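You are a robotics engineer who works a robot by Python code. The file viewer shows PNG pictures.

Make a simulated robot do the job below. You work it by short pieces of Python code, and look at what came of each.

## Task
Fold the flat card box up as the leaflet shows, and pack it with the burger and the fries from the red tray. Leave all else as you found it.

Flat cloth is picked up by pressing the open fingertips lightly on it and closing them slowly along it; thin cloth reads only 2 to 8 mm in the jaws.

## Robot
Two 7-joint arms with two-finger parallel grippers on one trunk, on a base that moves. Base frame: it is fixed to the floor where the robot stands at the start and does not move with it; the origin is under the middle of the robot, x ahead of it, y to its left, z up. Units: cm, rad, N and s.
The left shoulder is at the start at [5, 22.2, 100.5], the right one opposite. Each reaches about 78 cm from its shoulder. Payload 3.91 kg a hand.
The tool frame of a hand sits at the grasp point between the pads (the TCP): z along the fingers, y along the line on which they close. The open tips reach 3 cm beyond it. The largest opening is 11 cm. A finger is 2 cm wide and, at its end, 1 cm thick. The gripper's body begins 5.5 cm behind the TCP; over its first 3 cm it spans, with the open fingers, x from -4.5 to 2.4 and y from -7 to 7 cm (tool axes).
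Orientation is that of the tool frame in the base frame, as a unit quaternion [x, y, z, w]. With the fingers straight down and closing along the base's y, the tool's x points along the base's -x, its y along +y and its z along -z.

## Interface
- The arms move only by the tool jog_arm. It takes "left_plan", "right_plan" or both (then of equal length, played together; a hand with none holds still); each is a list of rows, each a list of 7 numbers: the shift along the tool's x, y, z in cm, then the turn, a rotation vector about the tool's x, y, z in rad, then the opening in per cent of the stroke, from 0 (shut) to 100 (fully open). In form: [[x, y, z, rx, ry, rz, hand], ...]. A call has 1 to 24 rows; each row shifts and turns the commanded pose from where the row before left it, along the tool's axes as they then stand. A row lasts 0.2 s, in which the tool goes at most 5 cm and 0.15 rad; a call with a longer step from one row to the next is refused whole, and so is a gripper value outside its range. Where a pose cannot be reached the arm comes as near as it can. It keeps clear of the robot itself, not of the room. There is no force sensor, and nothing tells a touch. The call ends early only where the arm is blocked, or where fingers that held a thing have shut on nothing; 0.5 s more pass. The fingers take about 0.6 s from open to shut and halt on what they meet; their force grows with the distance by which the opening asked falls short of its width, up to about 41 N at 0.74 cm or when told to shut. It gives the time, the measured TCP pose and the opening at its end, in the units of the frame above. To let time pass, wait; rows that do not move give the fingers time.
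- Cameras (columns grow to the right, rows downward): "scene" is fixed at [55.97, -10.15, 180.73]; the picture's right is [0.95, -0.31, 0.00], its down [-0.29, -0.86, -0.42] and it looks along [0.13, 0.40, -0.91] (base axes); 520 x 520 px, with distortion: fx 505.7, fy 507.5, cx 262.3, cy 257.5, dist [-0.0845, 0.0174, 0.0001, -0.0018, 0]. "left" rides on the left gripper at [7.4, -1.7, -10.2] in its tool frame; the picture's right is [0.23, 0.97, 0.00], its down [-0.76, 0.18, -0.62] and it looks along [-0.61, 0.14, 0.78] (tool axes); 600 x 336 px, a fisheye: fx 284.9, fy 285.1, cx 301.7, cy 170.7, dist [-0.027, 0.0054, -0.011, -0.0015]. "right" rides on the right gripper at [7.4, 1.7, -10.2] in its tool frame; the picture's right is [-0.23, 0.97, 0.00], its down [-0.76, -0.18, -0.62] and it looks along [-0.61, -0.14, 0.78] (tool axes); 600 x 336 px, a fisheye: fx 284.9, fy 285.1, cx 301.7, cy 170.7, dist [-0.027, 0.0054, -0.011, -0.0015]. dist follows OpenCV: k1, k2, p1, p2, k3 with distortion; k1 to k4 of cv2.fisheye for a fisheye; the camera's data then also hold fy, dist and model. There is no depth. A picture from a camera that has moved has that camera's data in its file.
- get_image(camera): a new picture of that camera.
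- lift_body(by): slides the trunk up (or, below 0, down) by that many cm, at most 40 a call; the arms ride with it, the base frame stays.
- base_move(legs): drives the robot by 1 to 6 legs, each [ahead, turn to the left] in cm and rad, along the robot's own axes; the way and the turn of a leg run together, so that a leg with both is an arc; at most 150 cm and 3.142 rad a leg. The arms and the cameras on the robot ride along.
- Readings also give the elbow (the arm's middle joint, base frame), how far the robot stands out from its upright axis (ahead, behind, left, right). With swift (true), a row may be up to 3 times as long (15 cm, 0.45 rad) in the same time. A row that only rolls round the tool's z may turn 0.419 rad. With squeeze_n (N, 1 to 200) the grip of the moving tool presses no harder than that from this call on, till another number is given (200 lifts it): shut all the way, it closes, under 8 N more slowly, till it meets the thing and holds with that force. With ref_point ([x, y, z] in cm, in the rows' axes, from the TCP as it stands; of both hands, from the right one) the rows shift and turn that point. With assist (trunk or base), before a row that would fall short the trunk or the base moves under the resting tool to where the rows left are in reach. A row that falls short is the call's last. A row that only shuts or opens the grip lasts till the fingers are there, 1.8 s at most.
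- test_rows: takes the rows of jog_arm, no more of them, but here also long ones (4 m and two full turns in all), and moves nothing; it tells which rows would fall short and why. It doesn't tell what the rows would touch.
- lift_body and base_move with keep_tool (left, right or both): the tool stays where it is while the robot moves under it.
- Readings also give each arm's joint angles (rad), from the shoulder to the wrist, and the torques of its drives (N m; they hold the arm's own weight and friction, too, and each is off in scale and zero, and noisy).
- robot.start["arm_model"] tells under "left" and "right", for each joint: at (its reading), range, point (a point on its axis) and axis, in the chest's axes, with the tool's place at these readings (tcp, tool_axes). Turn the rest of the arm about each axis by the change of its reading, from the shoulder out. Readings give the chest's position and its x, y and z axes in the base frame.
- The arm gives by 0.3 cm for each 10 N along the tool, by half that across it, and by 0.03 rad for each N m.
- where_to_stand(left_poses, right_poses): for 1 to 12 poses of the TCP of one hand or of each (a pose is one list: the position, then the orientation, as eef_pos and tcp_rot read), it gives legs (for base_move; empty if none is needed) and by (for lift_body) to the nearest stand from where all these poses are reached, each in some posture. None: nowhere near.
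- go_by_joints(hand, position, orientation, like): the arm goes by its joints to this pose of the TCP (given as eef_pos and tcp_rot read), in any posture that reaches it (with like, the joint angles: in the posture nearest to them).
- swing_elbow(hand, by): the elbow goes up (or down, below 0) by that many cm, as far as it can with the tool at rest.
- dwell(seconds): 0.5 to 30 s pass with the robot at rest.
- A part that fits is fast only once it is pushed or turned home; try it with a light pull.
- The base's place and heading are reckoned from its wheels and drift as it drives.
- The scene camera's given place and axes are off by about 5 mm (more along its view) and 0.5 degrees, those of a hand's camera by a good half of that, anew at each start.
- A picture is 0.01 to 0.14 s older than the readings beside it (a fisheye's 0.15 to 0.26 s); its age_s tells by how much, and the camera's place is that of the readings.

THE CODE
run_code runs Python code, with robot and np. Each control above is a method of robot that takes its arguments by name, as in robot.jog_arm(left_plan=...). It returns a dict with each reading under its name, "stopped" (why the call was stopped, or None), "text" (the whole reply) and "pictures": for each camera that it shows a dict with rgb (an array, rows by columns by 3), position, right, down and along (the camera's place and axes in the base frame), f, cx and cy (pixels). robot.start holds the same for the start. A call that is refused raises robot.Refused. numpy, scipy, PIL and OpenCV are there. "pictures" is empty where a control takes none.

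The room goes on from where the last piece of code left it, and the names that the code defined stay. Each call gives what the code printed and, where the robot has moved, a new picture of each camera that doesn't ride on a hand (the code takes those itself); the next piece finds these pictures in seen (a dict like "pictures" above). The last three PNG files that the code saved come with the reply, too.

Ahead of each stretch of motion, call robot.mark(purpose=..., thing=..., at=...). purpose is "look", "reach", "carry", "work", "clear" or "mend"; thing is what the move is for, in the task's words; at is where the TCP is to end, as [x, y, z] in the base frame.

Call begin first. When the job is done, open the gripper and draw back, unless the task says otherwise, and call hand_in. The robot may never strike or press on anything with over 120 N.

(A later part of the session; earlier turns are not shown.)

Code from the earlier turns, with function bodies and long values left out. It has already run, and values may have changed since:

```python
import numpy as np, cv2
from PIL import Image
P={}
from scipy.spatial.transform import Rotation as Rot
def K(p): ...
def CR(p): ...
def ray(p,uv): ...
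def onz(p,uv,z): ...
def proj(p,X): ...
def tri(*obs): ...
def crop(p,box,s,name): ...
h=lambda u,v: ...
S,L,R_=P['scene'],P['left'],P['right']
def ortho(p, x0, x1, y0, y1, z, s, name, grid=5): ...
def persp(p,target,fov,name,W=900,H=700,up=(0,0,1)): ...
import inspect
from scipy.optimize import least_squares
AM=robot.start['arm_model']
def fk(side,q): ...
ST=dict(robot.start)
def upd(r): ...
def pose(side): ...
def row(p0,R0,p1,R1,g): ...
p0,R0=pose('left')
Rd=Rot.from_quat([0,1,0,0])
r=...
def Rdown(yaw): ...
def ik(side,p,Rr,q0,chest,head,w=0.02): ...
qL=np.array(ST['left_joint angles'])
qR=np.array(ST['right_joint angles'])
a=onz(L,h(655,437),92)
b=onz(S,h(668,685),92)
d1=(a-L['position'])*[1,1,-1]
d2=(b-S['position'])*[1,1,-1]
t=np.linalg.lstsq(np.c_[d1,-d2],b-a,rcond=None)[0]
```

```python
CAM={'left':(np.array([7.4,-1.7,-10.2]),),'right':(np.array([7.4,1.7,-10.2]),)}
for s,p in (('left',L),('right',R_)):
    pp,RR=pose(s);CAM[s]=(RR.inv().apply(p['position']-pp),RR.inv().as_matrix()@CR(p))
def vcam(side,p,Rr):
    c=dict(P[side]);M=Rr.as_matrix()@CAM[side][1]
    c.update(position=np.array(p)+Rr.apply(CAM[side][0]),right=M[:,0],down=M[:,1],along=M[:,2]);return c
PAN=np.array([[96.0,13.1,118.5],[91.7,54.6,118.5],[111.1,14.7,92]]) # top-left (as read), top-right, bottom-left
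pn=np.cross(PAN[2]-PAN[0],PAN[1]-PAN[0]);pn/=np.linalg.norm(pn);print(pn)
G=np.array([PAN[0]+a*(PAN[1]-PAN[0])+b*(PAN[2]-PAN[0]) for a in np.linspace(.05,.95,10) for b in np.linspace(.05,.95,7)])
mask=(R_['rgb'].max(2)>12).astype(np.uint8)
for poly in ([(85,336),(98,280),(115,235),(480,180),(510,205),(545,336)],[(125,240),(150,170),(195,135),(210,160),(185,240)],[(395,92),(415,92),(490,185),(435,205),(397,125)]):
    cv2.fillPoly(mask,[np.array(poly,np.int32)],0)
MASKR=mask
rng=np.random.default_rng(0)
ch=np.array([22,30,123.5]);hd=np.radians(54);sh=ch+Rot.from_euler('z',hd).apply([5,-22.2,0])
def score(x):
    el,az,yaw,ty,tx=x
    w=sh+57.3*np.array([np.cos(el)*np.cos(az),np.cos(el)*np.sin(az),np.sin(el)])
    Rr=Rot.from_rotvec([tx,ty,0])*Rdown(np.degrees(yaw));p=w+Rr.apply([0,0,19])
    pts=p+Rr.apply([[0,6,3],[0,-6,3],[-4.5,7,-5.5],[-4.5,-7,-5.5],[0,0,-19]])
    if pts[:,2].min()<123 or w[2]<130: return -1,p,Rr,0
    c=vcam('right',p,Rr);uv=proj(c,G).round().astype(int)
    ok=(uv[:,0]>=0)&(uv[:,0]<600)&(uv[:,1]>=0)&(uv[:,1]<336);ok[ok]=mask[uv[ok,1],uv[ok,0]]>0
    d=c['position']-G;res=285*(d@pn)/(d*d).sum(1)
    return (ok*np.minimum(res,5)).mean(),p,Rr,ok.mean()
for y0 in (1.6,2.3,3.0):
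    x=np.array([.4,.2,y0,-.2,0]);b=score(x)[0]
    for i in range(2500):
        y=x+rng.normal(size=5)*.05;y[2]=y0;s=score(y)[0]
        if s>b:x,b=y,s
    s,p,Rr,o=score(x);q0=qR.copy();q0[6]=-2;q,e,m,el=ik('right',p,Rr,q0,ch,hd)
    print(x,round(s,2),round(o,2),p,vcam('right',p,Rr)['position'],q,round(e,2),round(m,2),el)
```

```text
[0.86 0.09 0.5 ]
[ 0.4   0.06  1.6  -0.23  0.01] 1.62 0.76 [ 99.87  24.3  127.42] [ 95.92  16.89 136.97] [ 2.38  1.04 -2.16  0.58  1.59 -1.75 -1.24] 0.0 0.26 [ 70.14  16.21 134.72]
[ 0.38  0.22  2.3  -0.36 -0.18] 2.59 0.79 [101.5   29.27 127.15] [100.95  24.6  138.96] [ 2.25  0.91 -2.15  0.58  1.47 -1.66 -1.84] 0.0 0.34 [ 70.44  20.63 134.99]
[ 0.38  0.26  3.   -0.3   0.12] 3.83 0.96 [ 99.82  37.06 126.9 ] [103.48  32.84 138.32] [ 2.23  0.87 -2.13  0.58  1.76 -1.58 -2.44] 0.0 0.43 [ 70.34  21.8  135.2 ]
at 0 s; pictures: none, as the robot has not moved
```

```python
from scipy.spatial.transform import Slerp
from scipy.ndimage import gaussian_filter1d
GR={'left':100.,'right':100.}
CMD={}
def sync(*sides):
    for s in sides or ('left','right'): CMD[s]=pose(s)
sync()
def path(side,wps,v=4.0,w=0.13,start=None,smooth=0.8,ease=True):
    """waypoints (p,R,g) -> list of poses, one per row, on a flowing path"""
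    pts=[start or (*CMD[side],GR[side])]+[(np.array(p,float),R,g) for p,R,g in wps]
    T=np.r_[0,np.cumsum([max(np.linalg.norm(b[0]-a[0])/v,(a[1].inv()*b[1]).magnitude()/w,abs(b[2]-a[2])/30,1e-3) for a,b in zip(pts,pts[1:])])]
    n=max(1,int(np.ceil(T[-1]+(1.5 if ease else 0)-1e-6)))
    sp=np.ones(n)
    if ease and n>2: sp=np.minimum(1,np.minimum(np.arange(n)+.75,n-.25-np.arange(n))/2)
    ts=np.minimum(np.cumsum(sp)/sp.sum()*T[-1],T[-1])
    PP=np.array([p[0] for p in pts]);sl=Slerp(T,Rot.concatenate([p[1] for p in pts]));out=[]
    for t in ts:
        hw=min(smooth,t,T[-1]-t);tt=np.linspace(t-hw,t+hw,9)
        out.append((np.array([np.interp(tt,T,PP[:,k]).mean() for k in range(3)]),sl(t),float(np.interp(t,T,[p[2] for p in pts]))))
    return out
def torows(side,ps):
    p,Rr=CMD[side];rows=[]
    for q,Q,g in ps: rows.append(row(p,Rr,q,Q,np.clip(g,0,100)));p,Rr=np.array(q,float),Q
    return rows
def show():
    for s in ('left','right'):
        p,Rr=pose(s);print(s,p,'err',p-CMD[s][0],'rot err',np.round((CMD[s][1].inv()*Rr).as_rotvec(),3).tolist(),'gap',ST[s+'_finger_gap'],'q',np.array(ST[s+'_joint angles']),'tau',np.array(ST[s+'_joint torques']))
    print('t',ST['time_s'],'chest',ST['chest position'],'base',ST['robot x, y, heading'])
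def run(left=None,right=None,test=False,quiet=False,**kw):
    pl={s:list(x) for s,x in (('left',left),('right',right)) if x}
    n=max(map(len,pl.values()))
    for s in pl: pl[s]+=[pl[s][-1]]*(n-len(pl[s]))
    if test:
        idx=np.unique(np.linspace(0,n-1,min(n,24)).round().astype(int))
        print('TEST',n,robot.test_rows(**{s+'_plan':torows(s,[pl[s][i] for i in idx]) for s in pl})['text']);return
    for i in range(0,n,24):
        r=upd(robot.jog_arm(**{s+'_plan':torows(s,pl[s][i:i+24]) for s in pl},**kw))
        for s in pl: e=pl[s][i:i+24][-1];CMD[s]=(np.array(e[0],float),e[1]);GR[s]=e[2]
        if r['stopped'] or 'short' in r['text']:
            print('STOPPED',r['text']);show();raise RuntimeError('stopped')
    if not quiet: show()
    return r
def pic(c,name=None,s=2):
    p=robot.get_image(camera=c)['pictures'][c]
    if name: im=Image.fromarray(p['rgb']); im.resize((im.width*s,im.height*s),Image.LANCZOS).save(name)
    return p
_,pLook,RLook,_=score(x)
Rrel=Rot.from_euler('z',-hd)*RLook
robot.mark(purpose='look',thing='leaflet',at=[float(a) for a in pLook])
r=upd(robot.lift_body(by=22.5));print(r['text']);sync()
ps=path('right',[((44,-20,134),Rdown(55),100),((42,-44,132),Rrel,100)],v=4.5,w=.135)
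run(right=ps,test=True)
```

```text
time_s: 3.4
left_eef_pos: [36.96, 39.2, 135.78]
left_tcp_rot: [0.001, 1.0, 0.0, -0.001]
left_finger_gap: 11.0
left_joint angles: [-0.185, 2.321, 0.548, 1.358, 2.281, -1.93, 0.209]
left_joint torques: [4.34, 10.7, 3.36, -3.63, 0.13, -0.1, -0.05]
left_elbow: [10.76, 43.22, 143.44]
right_eef_pos: [40.26, 2.09, 140.48]
right_tcp_rot: [0.0, 1.0, 0.0, 0.0]
right_finger_gap: 10.99
right_joint angles: [2.484, -0.117, -1.869, 0.705, 2.48, -2.009, 0.894]
right_joint torques: [11.01, 3.79, 1.88, -3.11, 0.07, -0.09, 0.02]
right_elbow: [23.44, -16.87, 145.57]
trunk travel left (down, up): [-47.2, 1.0]
robot x, y, heading: [-0.16, 0.14, -0.001]
stands out: [45.1, 29.3, 50.3, 29.3]
chest position: [0.04, -0.07, 122.86]
chest axes: [[1.0, 0.0, -0.0001], [0.0, 1.0, 0.0], [0.0001, 0.0, 1.0]]
TEST 18 every row is in reach
at 3 s; pictures: scene
```

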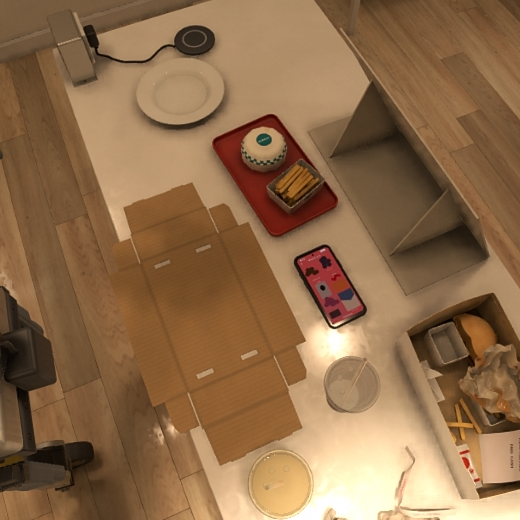

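```python
L1=pic('left');R1=pic('right')
S1=pic('scene');S1['rgb']=np.mean([pic('scene')['rgb'] for i in range(6)],0).astype(np.uint8)
run(right=ps)
R2=pic('right','a.png');L2=pic('left','b.png')
```

```text
left [ 36.95  39.19 135.8 ] err [-0.01 -0.01  0.02] rot err [0.0, 0.0, 0.0] gap 11.0 q [-0.19  2.32  0.55  1.36  2.28 -1.93  0.21] tau [ 4.69 10.24  3.17 -3.27  0.04  0.    0.  ]
right [ 42.04 -43.99 132.11] err [0.04 0.01 0.11] rot err [0.002, -0.001, -0.002] gap 10.99 q [ 2.6   1.11 -2.02  1.49  1.7  -1.88 -1.79] tau [ 8.26 -9.93  3.7  -1.15 -0.22  0.14  0.09]
t 7.4 chest [0.03, -0.05, 122.89] base [-0.16, 0.14, -0.001]
at 7 s; pictures: scene, a.png, b.png
```

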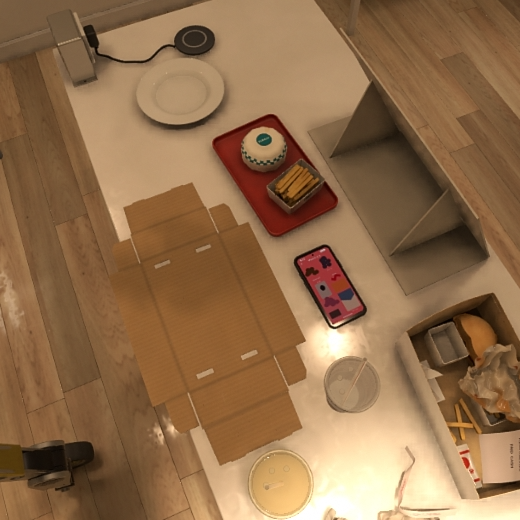

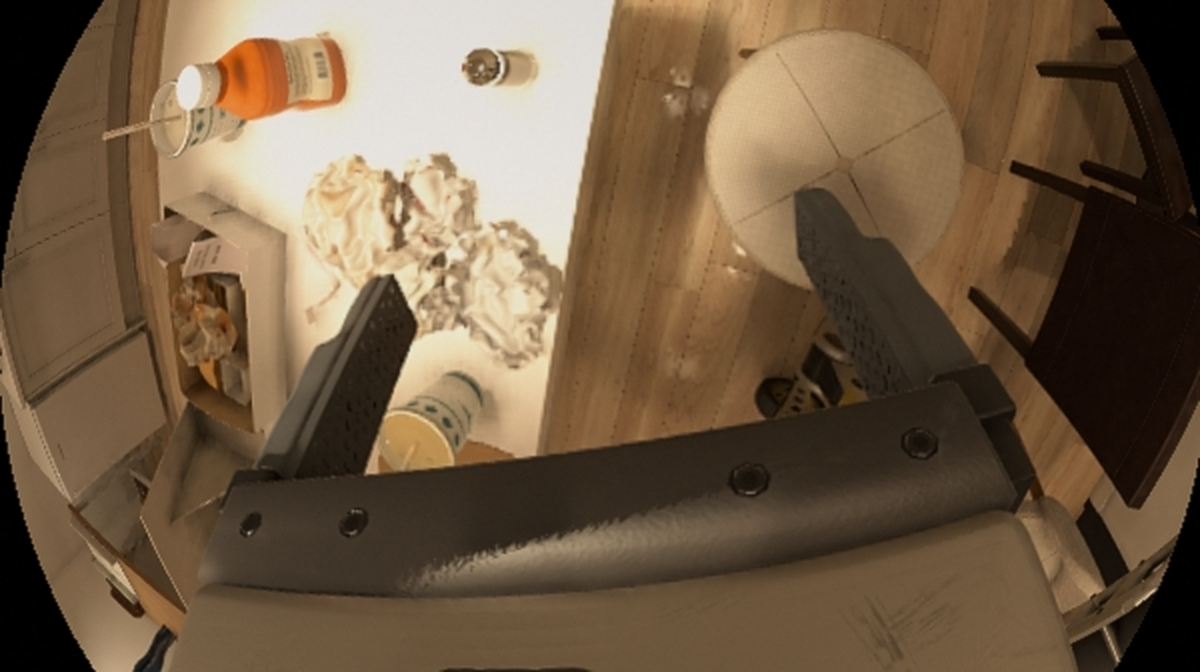

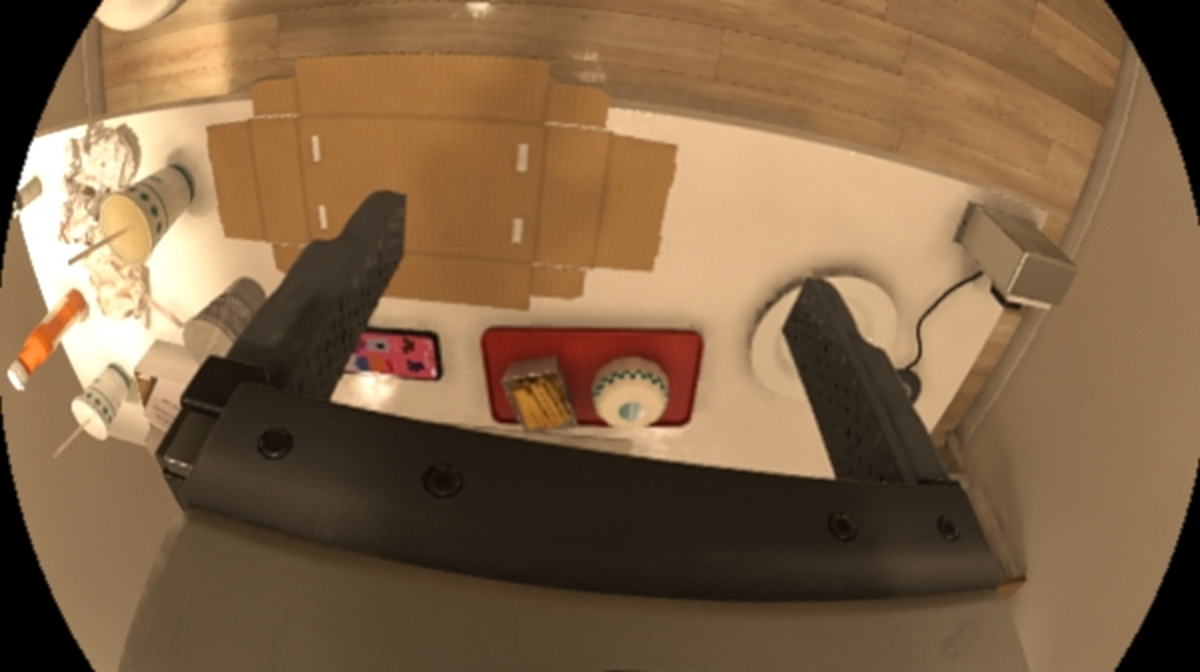

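```python
print('wheel',tri((S1,(82,453)),(R2,h(770,395))))
print('stool centre',tri((R_,h(198,45)),(R2,h(845,165))))
print('stool legs',onz(R2,h(742,53),0),'chair legs',onz(R2,[h(972,292),h(1014,166),h(1084,166),h(1040,70)],0))
print('chair seat',onz(R2,[h(1027,360),h(1135,505),h(1087,190)],46))
ortho(R2,-110,80,-130,60,0,5,'a.png',grid=10)
ortho(R1,-10,80,-100,60,0,7,'b.png',grid=10)
ortho(S1,0,50,-40,20,7,15,'c.png',grid=5)
print('bottle top',tri((L2,h(15,378)),(R2,h(190,87))))
```

```text
wheel (array([ 5.11, 16.52, 12.12]), [1.6, 0.9])
stool centre (array([ 23.19, -46.87,  64.88]), [0.8, 0.9])
stool legs [ 42.28 -61.81   0.  ] chair legs [[-39.4  -28.65   0.  ]
 [-35.89 -65.68   0.  ]
 [-58.9  -77.89   0.  ]
 [-34.41 -94.75   0.  ]]
chair seat [[ -33.89  -28.25   46.  ]
 [-103.44   -8.21   46.  ]
 [ -29.69  -64.95   46.  ]]
bottle top (array([ 83.21, -42.22, 112.02]), [0.1, 0.2])
at 7 s; pictures: a.png, b.png, c.png
```

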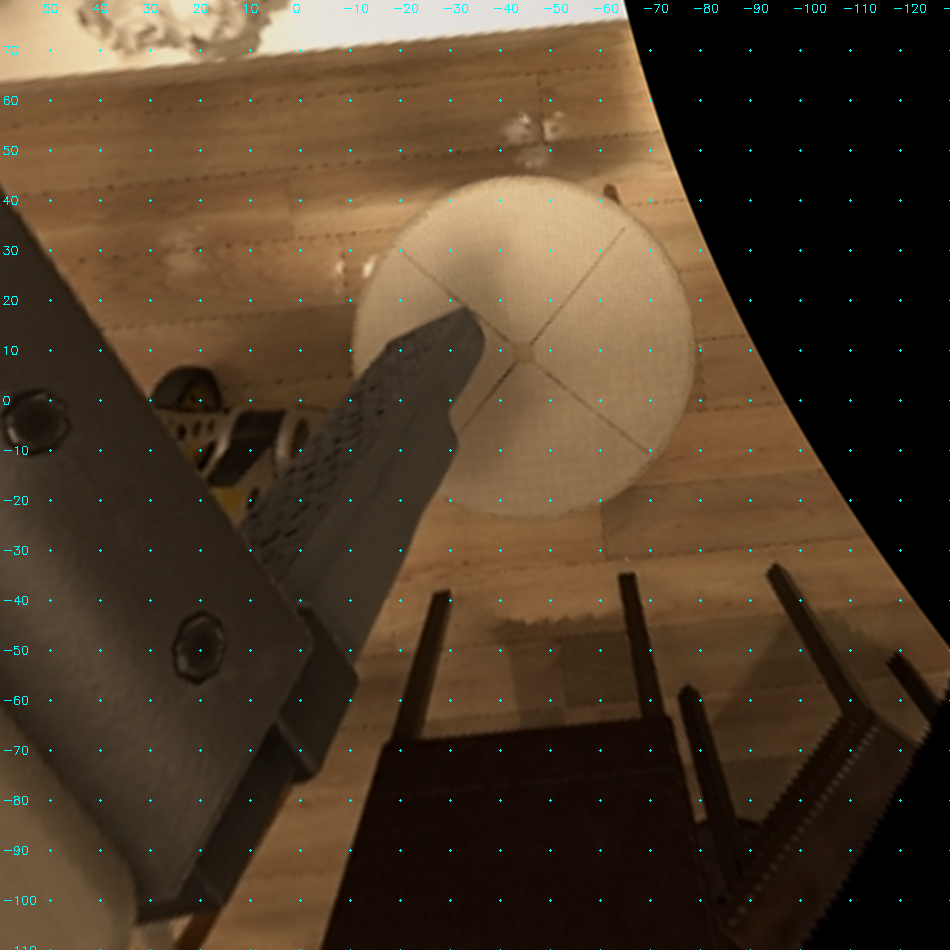

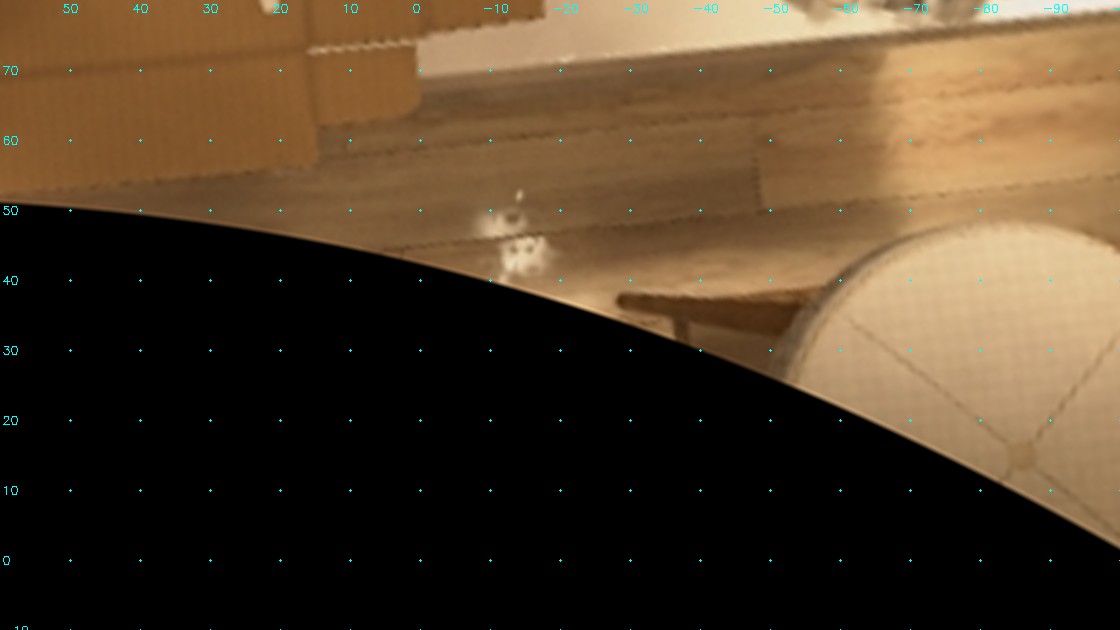

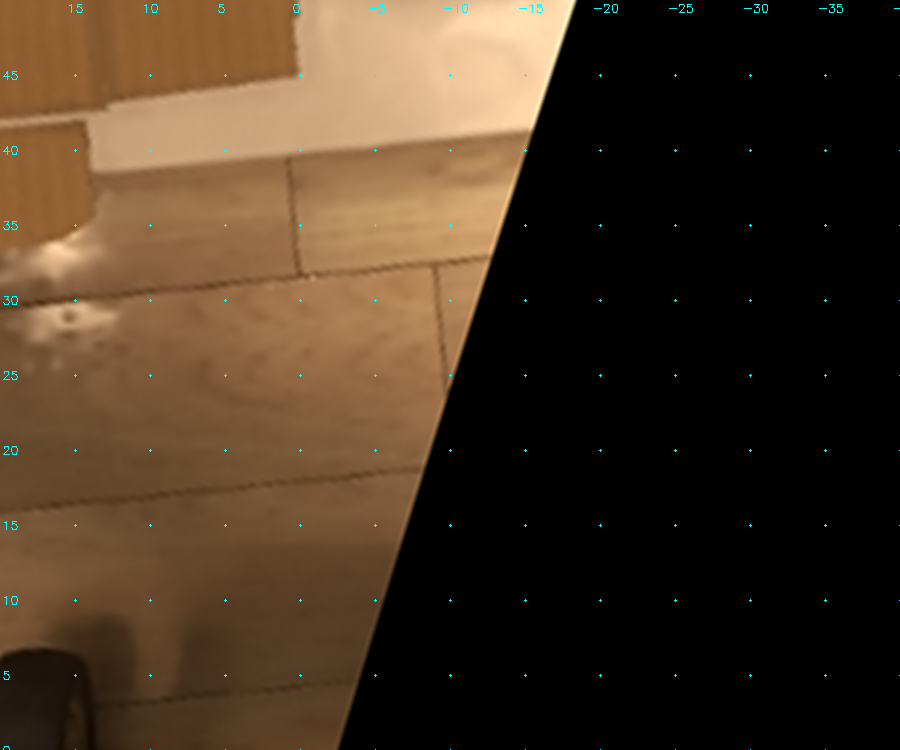

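```python
im=cv2.resize(R2['rgb'],None,fx=3,fy=3,interpolation=cv2.INTER_CUBIC)
im=(255*(im/255)**.6).astype(np.uint8)
for z in (60,92,110):
  for rr,col in ((0,(255,0,0)),(10,(0,255,0)),(18,(0,255,255))):
    for u,v in proj(R2,[(rr*np.cos(a),rr*np.sin(a),z) for a in np.linspace(0,6.28,24)]): cv2.circle(im,(int(u*3),int(v*3)),2,col,-1)
Image.fromarray(im[300:,900:]).save('a.png')
# probe how near the own tool may come to the trunk at table height (nothing moves)
for x_ in (24,20,16,12):
    r=robot.where_to_stand(right_poses=[[x_,-4,92,*Rdown(90).as_quat().tolist()]]);print(x_,r['text'])
```

```text
24 legs: []
by: 0.0
20 legs: []
by: 0.0
16 legs: [[0.0, -1.571], [-7.5, 0.0], [0.0, 1.309]]
by: 0.0
12 legs: [[0.0, -1.571], [-7.5, 0.0], [0.0, 1.571]]
by: -40.0
at 7 s; pictures: scene, a.png
```

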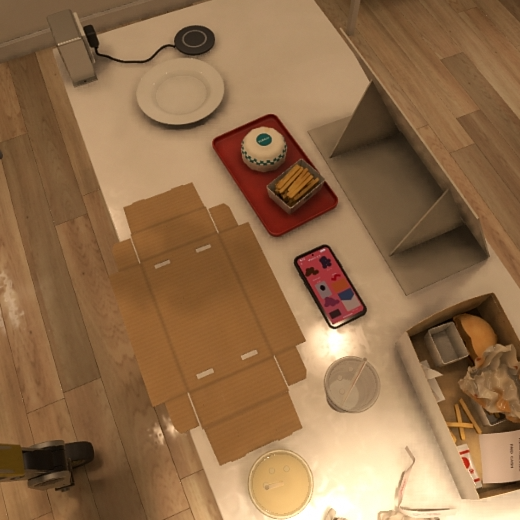

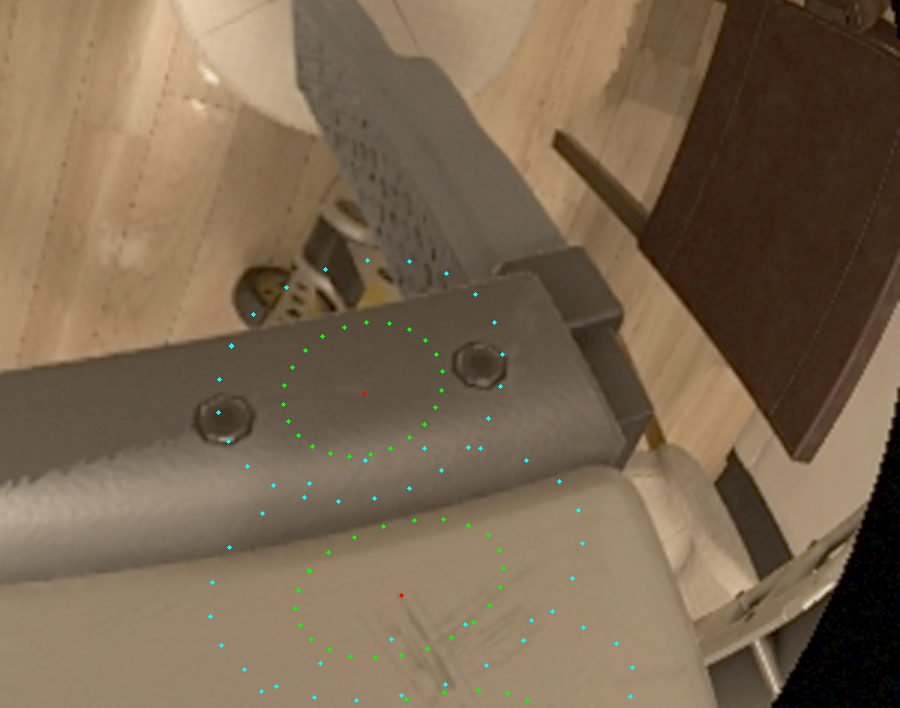

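```python
r=upd(robot.base_move(legs=[[8,1.0],[27,0]]));print(r['text']);sync()
R3=pic('right','a.png');L3=pic('left','b.png')
```

```text
time_s: 12.2
left_eef_pos: [7.72, 79.1, 135.71]
left_tcp_rot: [-0.487, 0.874, 0.0, 0.0]
left_finger_gap: 11.0
left_joint angles: [-0.187, 2.323, 0.548, 1.358, 2.281, -1.93, 0.209]
left_joint torques: [4.6, 9.62, 3.21, -3.39, 0.06, -0.01, -0.01]
left_elbow: [-9.57, 59.13, 143.14]
right_eef_pos: [81.2, 39.6, 132.08]
right_tcp_rot: [0.986, -0.034, 0.142, -0.076]
right_finger_gap: 10.99
right_joint angles: [2.595, 1.115, -2.018, 1.485, 1.695, -1.885, -1.791]
right_joint torques: [8.0, -9.49, 3.87, -1.08, -0.14, 0.2, 0.07]
right_elbow: [69.48, 13.02, 135.32]
trunk travel left (down, up): [-47.2, 1.0]
robot x, y, heading: [21.72, 26.92, 1.017]
stands out: [48.9, 29.3, 50.3, 54.5]
chest position: [21.53, 27.07, 122.99]
chest axes: [[0.5272, 0.8497, -0.0004], [-0.8497, 0.5272, -0.0001], [0.0001, 0.0004, 1.0]]
at 12 s; pictures: scene, a.png, b.png
```

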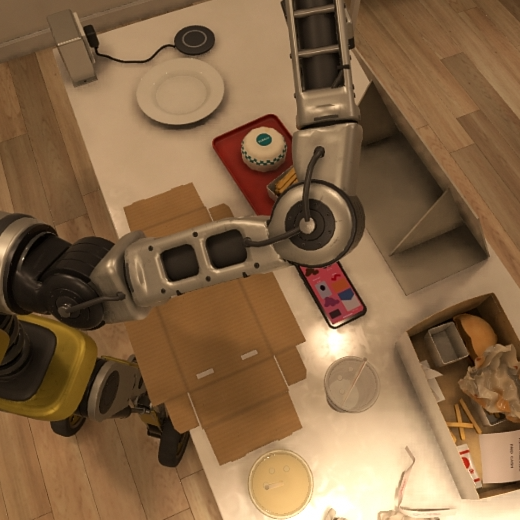

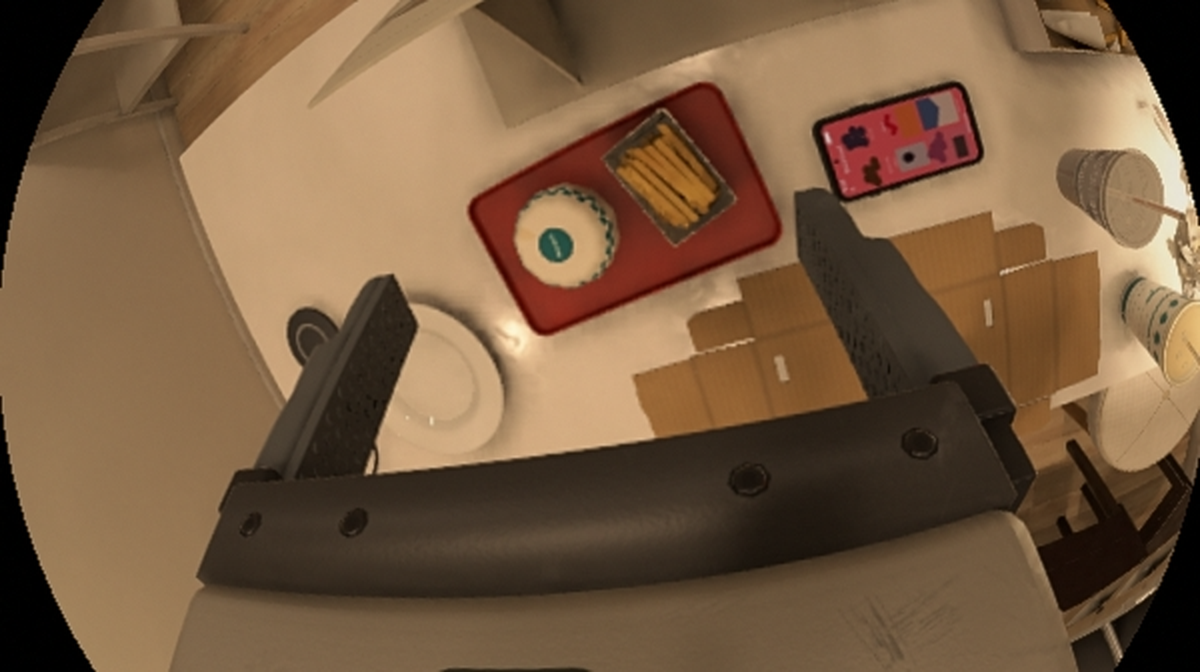

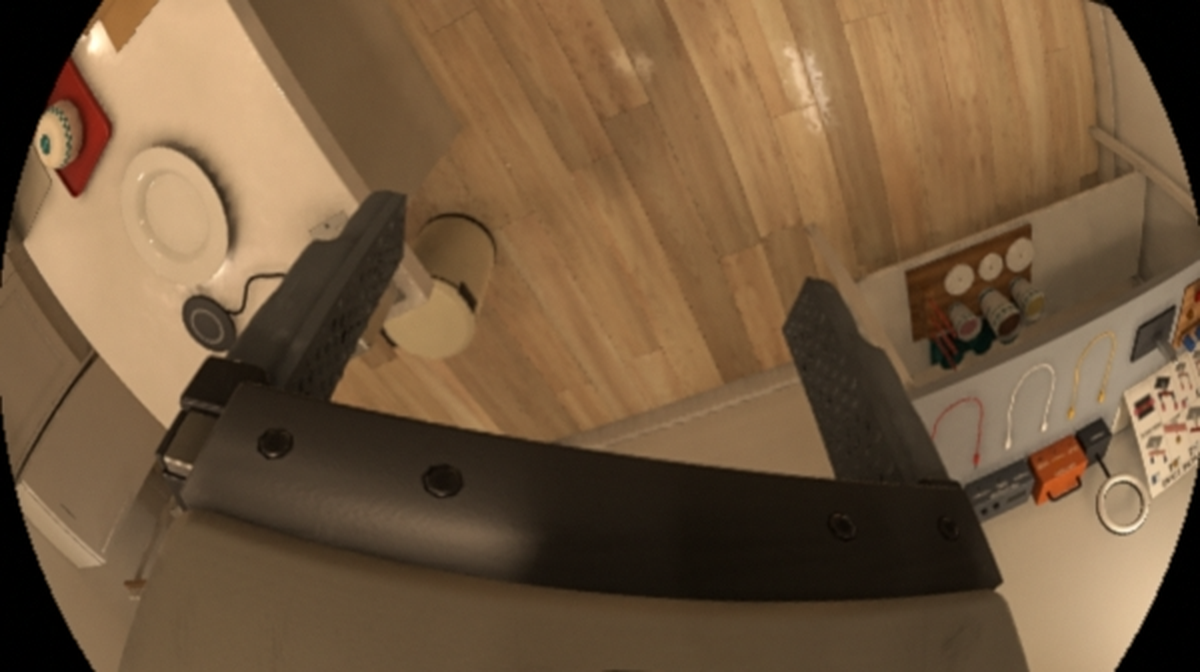

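```python
def ikpath(side,ps,every=3):
    q=np.array(ST[side+'_joint angles']);ch=np.array(ST['chest position']);hd=ST['robot x, y, heading'][2]
    for i,(p,Rr,g) in enumerate(ps):
        q,e,m,el=ik(side,p,Rr,q,ch,hd,w=.1)
        if i%every==0 or i==len(ps)-1 or e>.05: print(i,p,q,'e',round(e,2),'m',round(m,2),'elbow',el)
ch=np.array(ST['chest position']);hd=1.017;sh=ch+Rot.from_euler('z',hd).apply([5,-22.2,0])
s,pLook,RLook,o=score(x+[.01,.02,0,0,0]);print(s,pLook,o)
ps=path('right',[(pLook,RLook,100)],v=3.5)
r=robot.test_rows(right_plan=torows('right',ps));print(r['text'])
if 'every row' in r['text']:
    run(right=ps)
    R4=pic('right');R4['rgb']=np.mean([pic('right')['rgb'] for i in range(8)],0).astype(np.uint8)
    crop(R4,(0,0,600,336),2,'a.png')
    a,b=np.meshgrid(np.linspace(-.1,1.1,1200),np.linspace(-.1,1.1,860))
    uv=proj(R4,PAN[0]+a.reshape(-1,1)*(PAN[1]-PAN[0])+b.reshape(-1,1)*(PAN[2]-PAN[0])).astype(np.float32).reshape(860,1200,2)
    Image.fromarray(cv2.remap(R4['rgb'],uv[...,0],uv[...,1],cv2.INTER_CUBIC)).save('b.png')
```

```text
3.7899057731889765 [ 99.47  36.68 126.92] 0.9571428571428572
every row is in reach
left [  7.75  79.1  135.73] err [0.03 0.   0.02] rot err [0.001, -0.002, -0.0] gap 11.0 q [-0.18  2.32  0.55  1.36  2.28 -1.93  0.21] tau [ 4.44 10.65  3.19 -3.56  0.07 -0.05 -0.01]
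right [ 99.54  36.64 126.8 ] err [ 0.07 -0.04 -0.12] rot err [-0.002, 0.001, -0.004] gap 10.99 q [ 2.24  0.93 -2.04  0.59  1.64 -1.62 -2.42] tau [11.38 -8.47  2.4  -0.05 -0.1   0.39  0.12]
t 13.9 chest [21.71, 27.15, 123.05] base [21.75, 26.96, 1.017]
at 14 s; pictures: scene, a.png, b.png
```

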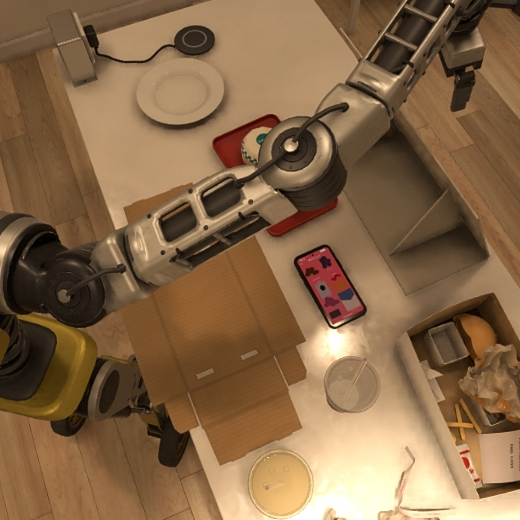

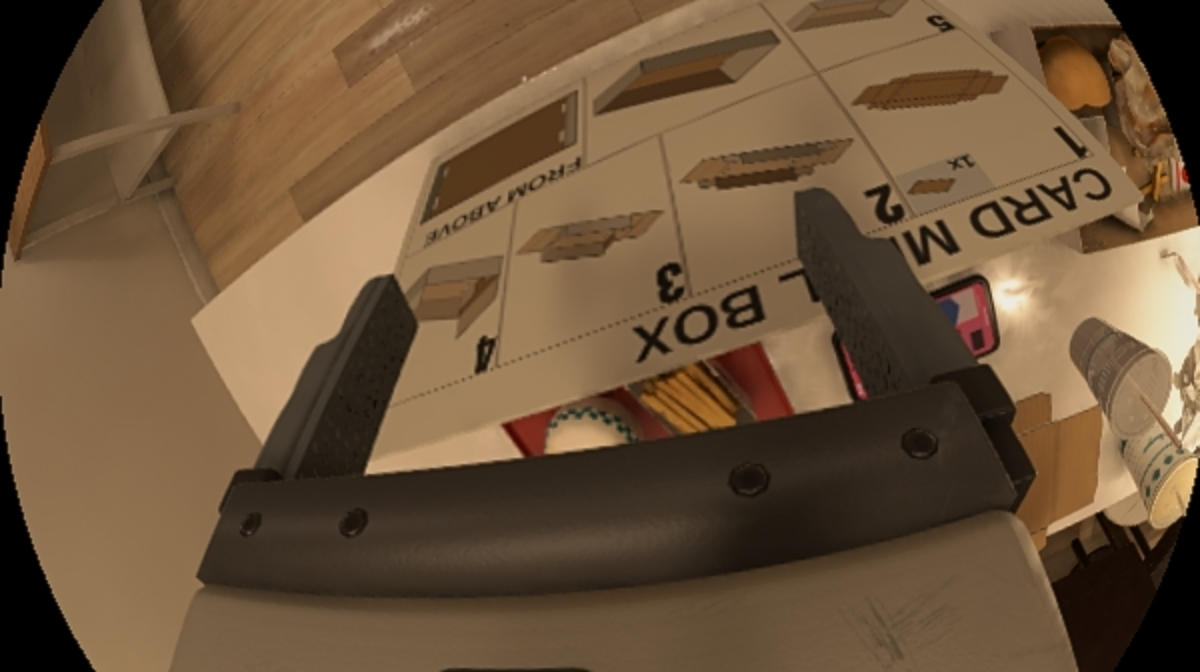

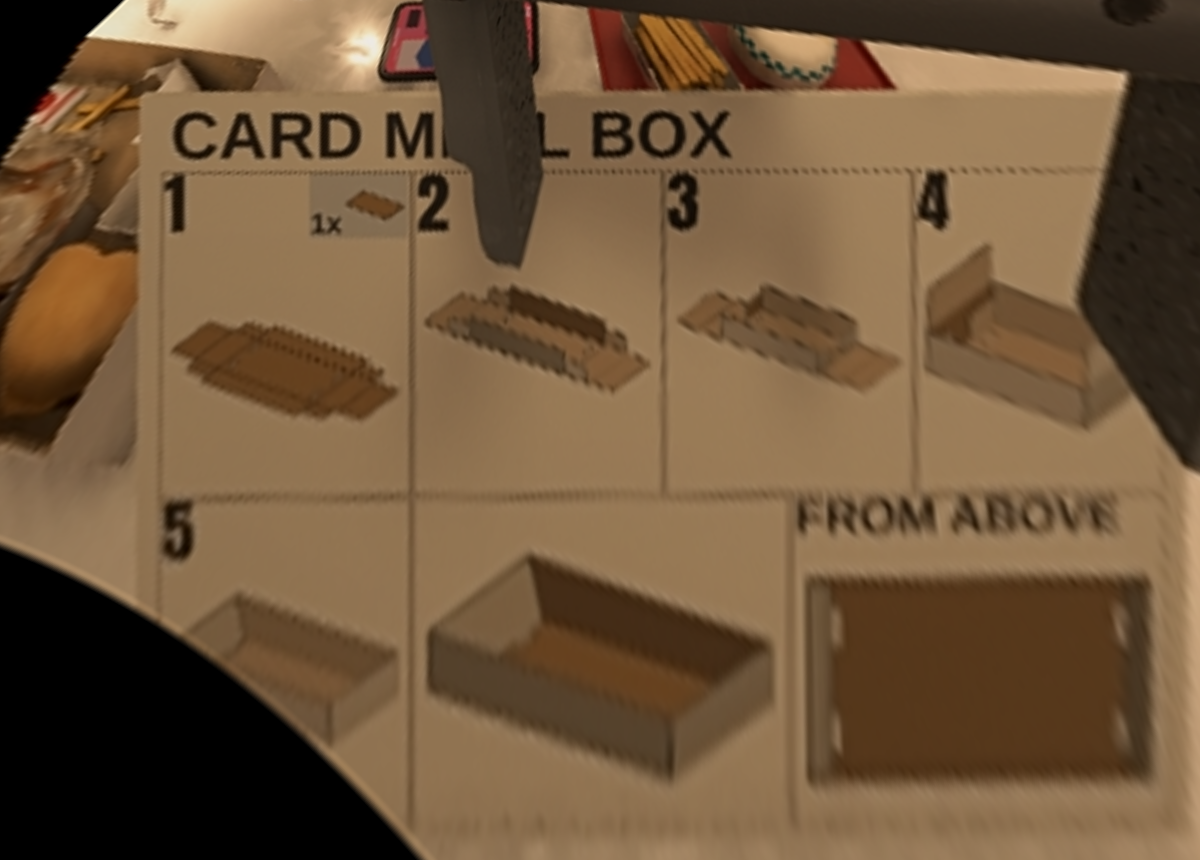

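```python
def sheet(items,name,cols=3):
    tiles=[]
    for p,box,s in items:
        im=np.array(Image.fromarray(p['rgb']).crop(box).resize(((box[2]-box[0])*s,(box[3]-box[1])*s),Image.BICUBIC))
        for u in range((box[0]//20+1)*20,box[2],20): cv2.putText(im,str(u),(int((u+.5-box[0])*s)-10,20),0,.35,(0,0,255),1);cv2.line(im,(int((u+.5-box[0])*s),0),(int((u+.5-box[0])*s),8),(0,0,255))
        for v in range((box[1]//20+1)*20,box[3],20): cv2.putText(im,str(v),(10,int((v+.5-box[1])*s)+4),0,.35,(0,0,255),1);cv2.line(im,(0,int((v+.5-box[1])*s)),(8,int((v+.5-box[1])*s)),(0,0,255))
        tiles.append(im)
    H=max(t.shape[0] for t in tiles);W=max(t.shape[1] for t in tiles);out=np.zeros((H*((len(tiles)-1)//cols+1),W*cols,3),np.uint8)
    for i,t in enumerate(tiles): out[i//cols*H:i//cols*H+t.shape[0],i%cols*W:i%cols*W+t.shape[1]]=t
    Image.fromarray(out).save(name)
sheet([(S1,(230,340,410,520),4),(L2,(0,50,180,230),4)],'a.png',2)
sheet([(L,(0,110,110,290),4),(R3,(490,50,600,230),4),(R4,(490,130,600,310),4)],'b.png',3)
sheet([(R4,(150,120,230,200),7),(R4,(380,80,460,160),7),(L3,(140,80,220,160),7),(L3,(375,125,455,205),7)],'c.png',2)
```

```text
at 14 s; pictures: a.png, b.png, c.png
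```

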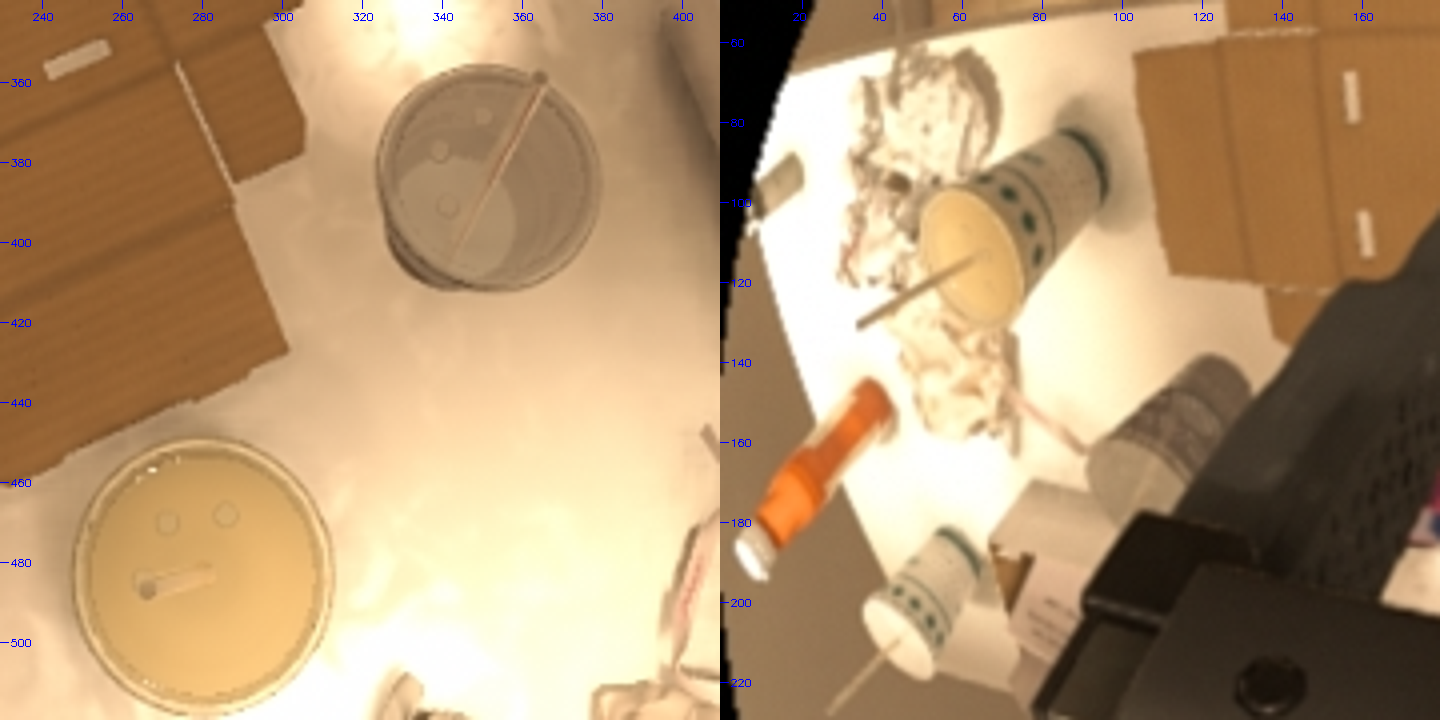

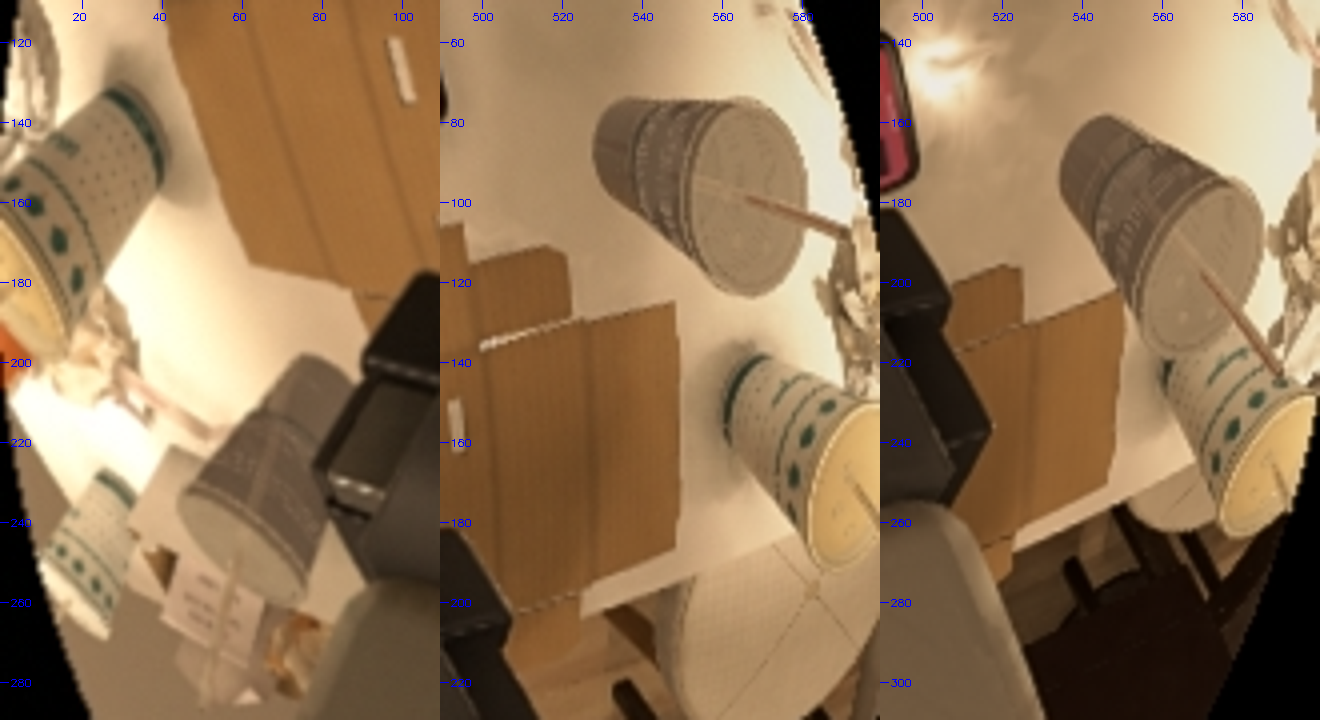

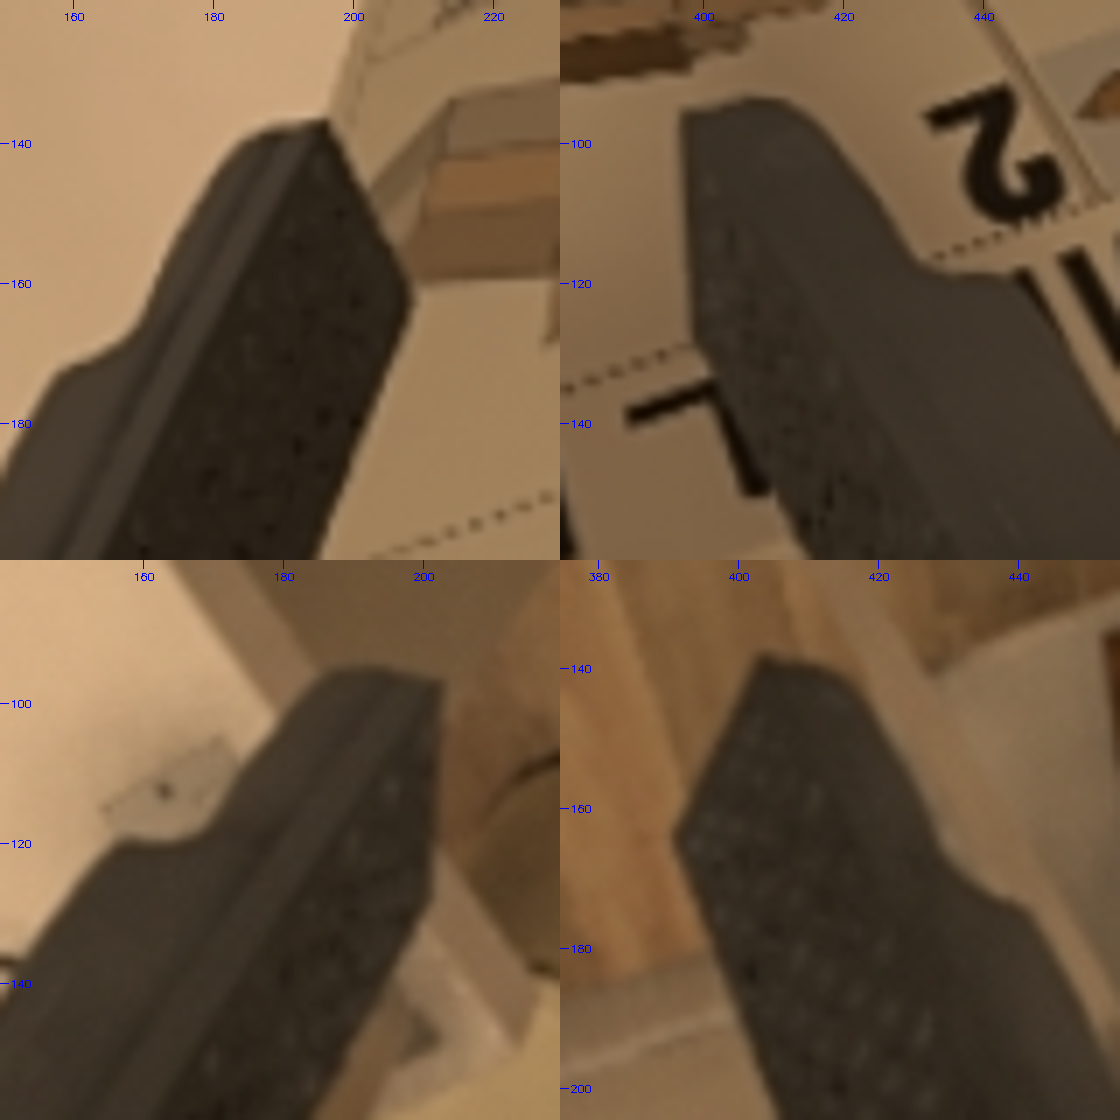

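```python
print('yellow lid',tri((S1,(280,483)),(L2,(62.5,113.5))),'straw',tri((S1,(266,487)),(L2,(34,131))))
print('clear lid',tri((S1,(351.5,384)),(L,(40,245))),'straw',tri((S1,(364.5,358.5)),(L,(30.5,286))))
pp=np.array(robot.start['right_eef_pos']);RR=Rot.from_quat(robot.start['right_tcp_rot'])
TIP=np.array([[1,-5.5,3],[-1,-5.5,3],[1,5.5,3],[-1,5.5,3]])
print(proj(R_,pp+RR.apply(TIP)))
TH=0.093
def Bw(u,v,z,C=(53.6,31.4),th=TH): return np.array([C[0]+u*np.cos(th)-v*np.sin(th),C[1]+u*np.sin(th)+v*np.cos(th),91.7+z])
def Rb(yaw,tu=0,tv=0,th=TH):
    """yaw in box frame; tu: fingers lean toward +u, tv: fingers lean toward +v (deg)"""
    return Rot.from_euler('z',th)*Rot.from_euler('y',-tu,degrees=True)*Rot.from_euler('x',tv,degrees=True)*Rdown(yaw)
for b in ([13.8,26.2],[13.2,21.7]):
  ch=np.array([*b,123]);print(b)
  for side,p,Rr in [('right',Bw(-10,-7,4),Rb(90,25)),('right',Bw(9,-7,3),Rb(90)),('right',Bw(0,-7,8),Rb(90)),('right',Bw(0,-21,3),Rb(0)),('right',Bw(0,-8,15),Rb(0)),('right',Bw(0,-7,3),Rb(0)),('left',Bw(1,-2.5,3),Rb(0)),('left',Bw(0,6.5,3),Rb(0)),('left',Bw(0,21,3),Rb(0))]:
    q,e,m,el=ik(side,p,Rr,np.array([1.5,.6,-1.8,1.7,1.5,-1.3,.5]),ch,TH);print(side,p,q,round(e,2),round(m,2),el)
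```

```text
yellow lid (array([ 58.87, -10.34, 102.81]), [2.9, 1.6]) straw (array([ 56.77, -10.17, 113.19]), [3.7, 2.0])
clear lid (array([ 71.98,  -1.79, 106.19]), [6.8, 5.1]) straw (array([ 72.92,  -0.37, 114.9 ]), [7.8, 5.6])
[[199.7  132.05]
 [213.1  159.7 ]
 [397.71  90.24]
 [399.79 123.04]]
[13.8, 26.2]
right [44.29 23.5  95.7 ] [ 1.55  0.34 -1.99  2.36  0.86 -1.51  0.57] 0.0 0.15 [ 50.1   -1.07 121.6 ]
right [63.21 25.27 94.7 ] [ 1.49  0.3  -1.77  1.36  1.55 -1.34 -0.5 ] 0.0 0.67 [ 50.26   0.35 120.4 ]
right [54.25 24.43 99.7 ] [ 1.6   0.44 -1.75  1.82  1.56 -1.4  -0.19] 0.0 0.6 [ 49.52  -3.64 123.49]
right [55.55 10.49 94.7 ] [ 1.51  0.86 -1.81  1.94  1.42 -1.32  1.1 ] 0.0 0.57 [ 43.58 -14.68 121.2 ]
right [ 54.34  23.43 106.7 ] [ 1.75  0.48 -1.69  1.84  1.72 -1.49  1.35] 0.0 0.52 [ 48.77  -4.82 127.7 ]
right [54.25 24.43 94.7 ] [ 1.47  0.43 -1.76  1.78  1.43 -1.36  1.38] 0.0 0.65 [ 49.44  -3.34 119.93]
left [54.83 29.   94.7 ] [ 1.47  0.21 -1.76  1.59  1.47 -1.36  1.4 ] 0.0 0.61 [ 45.56  55.66 119.78]
left [53.   37.87 94.7 ] [ 1.49  0.5  -1.78  1.82  1.43 -1.35  1.34] 0.0 0.66 [ 42.31  63.87 120.29]
left [51.65 52.31 94.7 ] [ 1.51  0.94 -1.82  1.94  1.43 -1.31  1.02] 0.0 0.57 [ 33.5  73.4 121.4]
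[13.2, 21.7]
right [44.29 23.5  95.7 ] [ 1.53  0.2  -1.94  2.22  0.92 -1.52  0.56] 0.0 0.29 [ 49.98  -1.31 121.12]
right [63.21 25.27 94.7 ] [ 1.48  0.15 -1.75  1.19  1.56 -1.35 -0.51] 0.0 0.55 [ 49.9    0.41 119.9 ]
right [54.25 24.43 99.7 ] [ 1.59  0.29 -1.73  1.68  1.57 -1.41 -0.18] 0.0 0.59 [ 49.83  -3.74 123.17]
right [55.55 10.49 94.7 ] [ 1.5   0.71 -1.8   1.87  1.44 -1.33  1.18] 0.0 0.64 [ 45.55 -15.61 120.91]
right [ 54.34  23.43 106.7 ] [ 1.74  0.33 -1.68  1.71  1.72 -1.49  1.37] 0.0 0.51 [ 49.28  -4.92 127.64]
right [54.25 24.43 94.7 ] [ 1.47  0.27 -1.76  1.64  1.46 -1.36  1.39] 0.0 0.64 [ 49.7   -3.41 119.82]
left [54.83 29.   94.7 ] [ 1.48  0.34 -1.77  1.65  1.47 -1.35  1.33] 0.0 0.65 [ 43.83  54.92 120.11]
left [53.   37.87 94.7 ] [ 1.5   0.63 -1.79  1.84  1.44 -1.33  1.24] 0.0 0.67 [ 39.63  62.49 120.7 ]
left [51.65 52.31 94.7 ] [ 1.52  1.04 -1.82  1.89  1.45 -1.3   0.87] 0.0 0.63 [ 30.56  70.35 121.65]
at 14 s; pictures: none, as the robot has not moved
```

```python
ch=np.array(ST['chest position']);Rh=Rot.from_euler('z',1.017)
tgt=ch+Rh.apply([31,-15,-6])
ps=path('right',[((82,38,130),Rot.from_rotvec([.06,-.15,0])*Rdown(166),100),(tgt,Rh*Rdown(90),100)],v=4.6)
print(tgt);run(right=ps,test=True)
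robot.mark(purpose='reach',thing='flat card box',at=[46,13,117])
run(right=ps)
r=upd(robot.base_move(legs=[[-3,-0.915],[-5.5,0]]));print(r['text']);sync()
R5=pic('right','a.png');L5=pic('left','b.png')
```

```text
[ 50.77  45.63 117.05]
TEST 13 every row is in reach
left [  7.73  79.11 135.72] err [0.01 0.01 0.01] rot err [0.0, 0.0, 0.0] gap 11.0 q [-0.19  2.32  0.55  1.36  2.28 -1.93  0.21] tau [ 4.54 10.73  3.21 -3.63  0.08 -0.05 -0.02]
right [ 50.85  45.6  117.13] err [ 0.08 -0.03  0.08] rot err [0.002, 0.008, 0.004] gap 10.99 q [ 2.41  0.77 -1.99  2.2   2.16 -1.43 -0.31] tau [ 8.67 -3.25  3.3  -2.53  0.07  0.04  0.03]
t 16.9 chest [21.66, 27.11, 122.93] base [21.75, 26.96, 1.017]
time_s: 20.5
left_eef_pos: [46.73, 67.5, 135.8]
left_tcp_rot: [-0.047, 0.999, -0.001, 0.001]
left_finger_gap: 11.0
left_joint angles: [-0.185, 2.323, 0.548, 1.358, 2.283, -1.932, 0.209]
left_joint torques: [4.75, 10.27, 3.15, -3.08, 0.03, 0.04, 0.03]
left_elbow: [20.4, 69.19, 143.41]
right_eef_pos: [46.21, 12.87, 117.03]
right_tcp_rot: [0.739, -0.674, 0.002, 0.0]
right_finger_gap: 10.99
right_joint angles: [2.414, 0.775, -1.991, 2.199, 2.162, -1.426, -0.318]
right_joint torques: [8.24, -3.29, 3.32, -2.22, -0.01, 0.01, 0.11]
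right_elbow: [38.06, -14.76, 139.16]
trunk travel left (down, up): [-47.1, 1.1]
robot x, y, heading: [13.59, 25.33, 0.095]
stands out: [41.2, 29.3, 50.3, 48.5]
chest position: [13.69, 25.04, 123.02]
chest axes: [[0.9957, 0.0922, 0.001], [-0.0922, 0.9957, 0.0], [-0.0009, -0.0001, 1.0]]
at 21 s; pictures: scene, a.png, b.png
```

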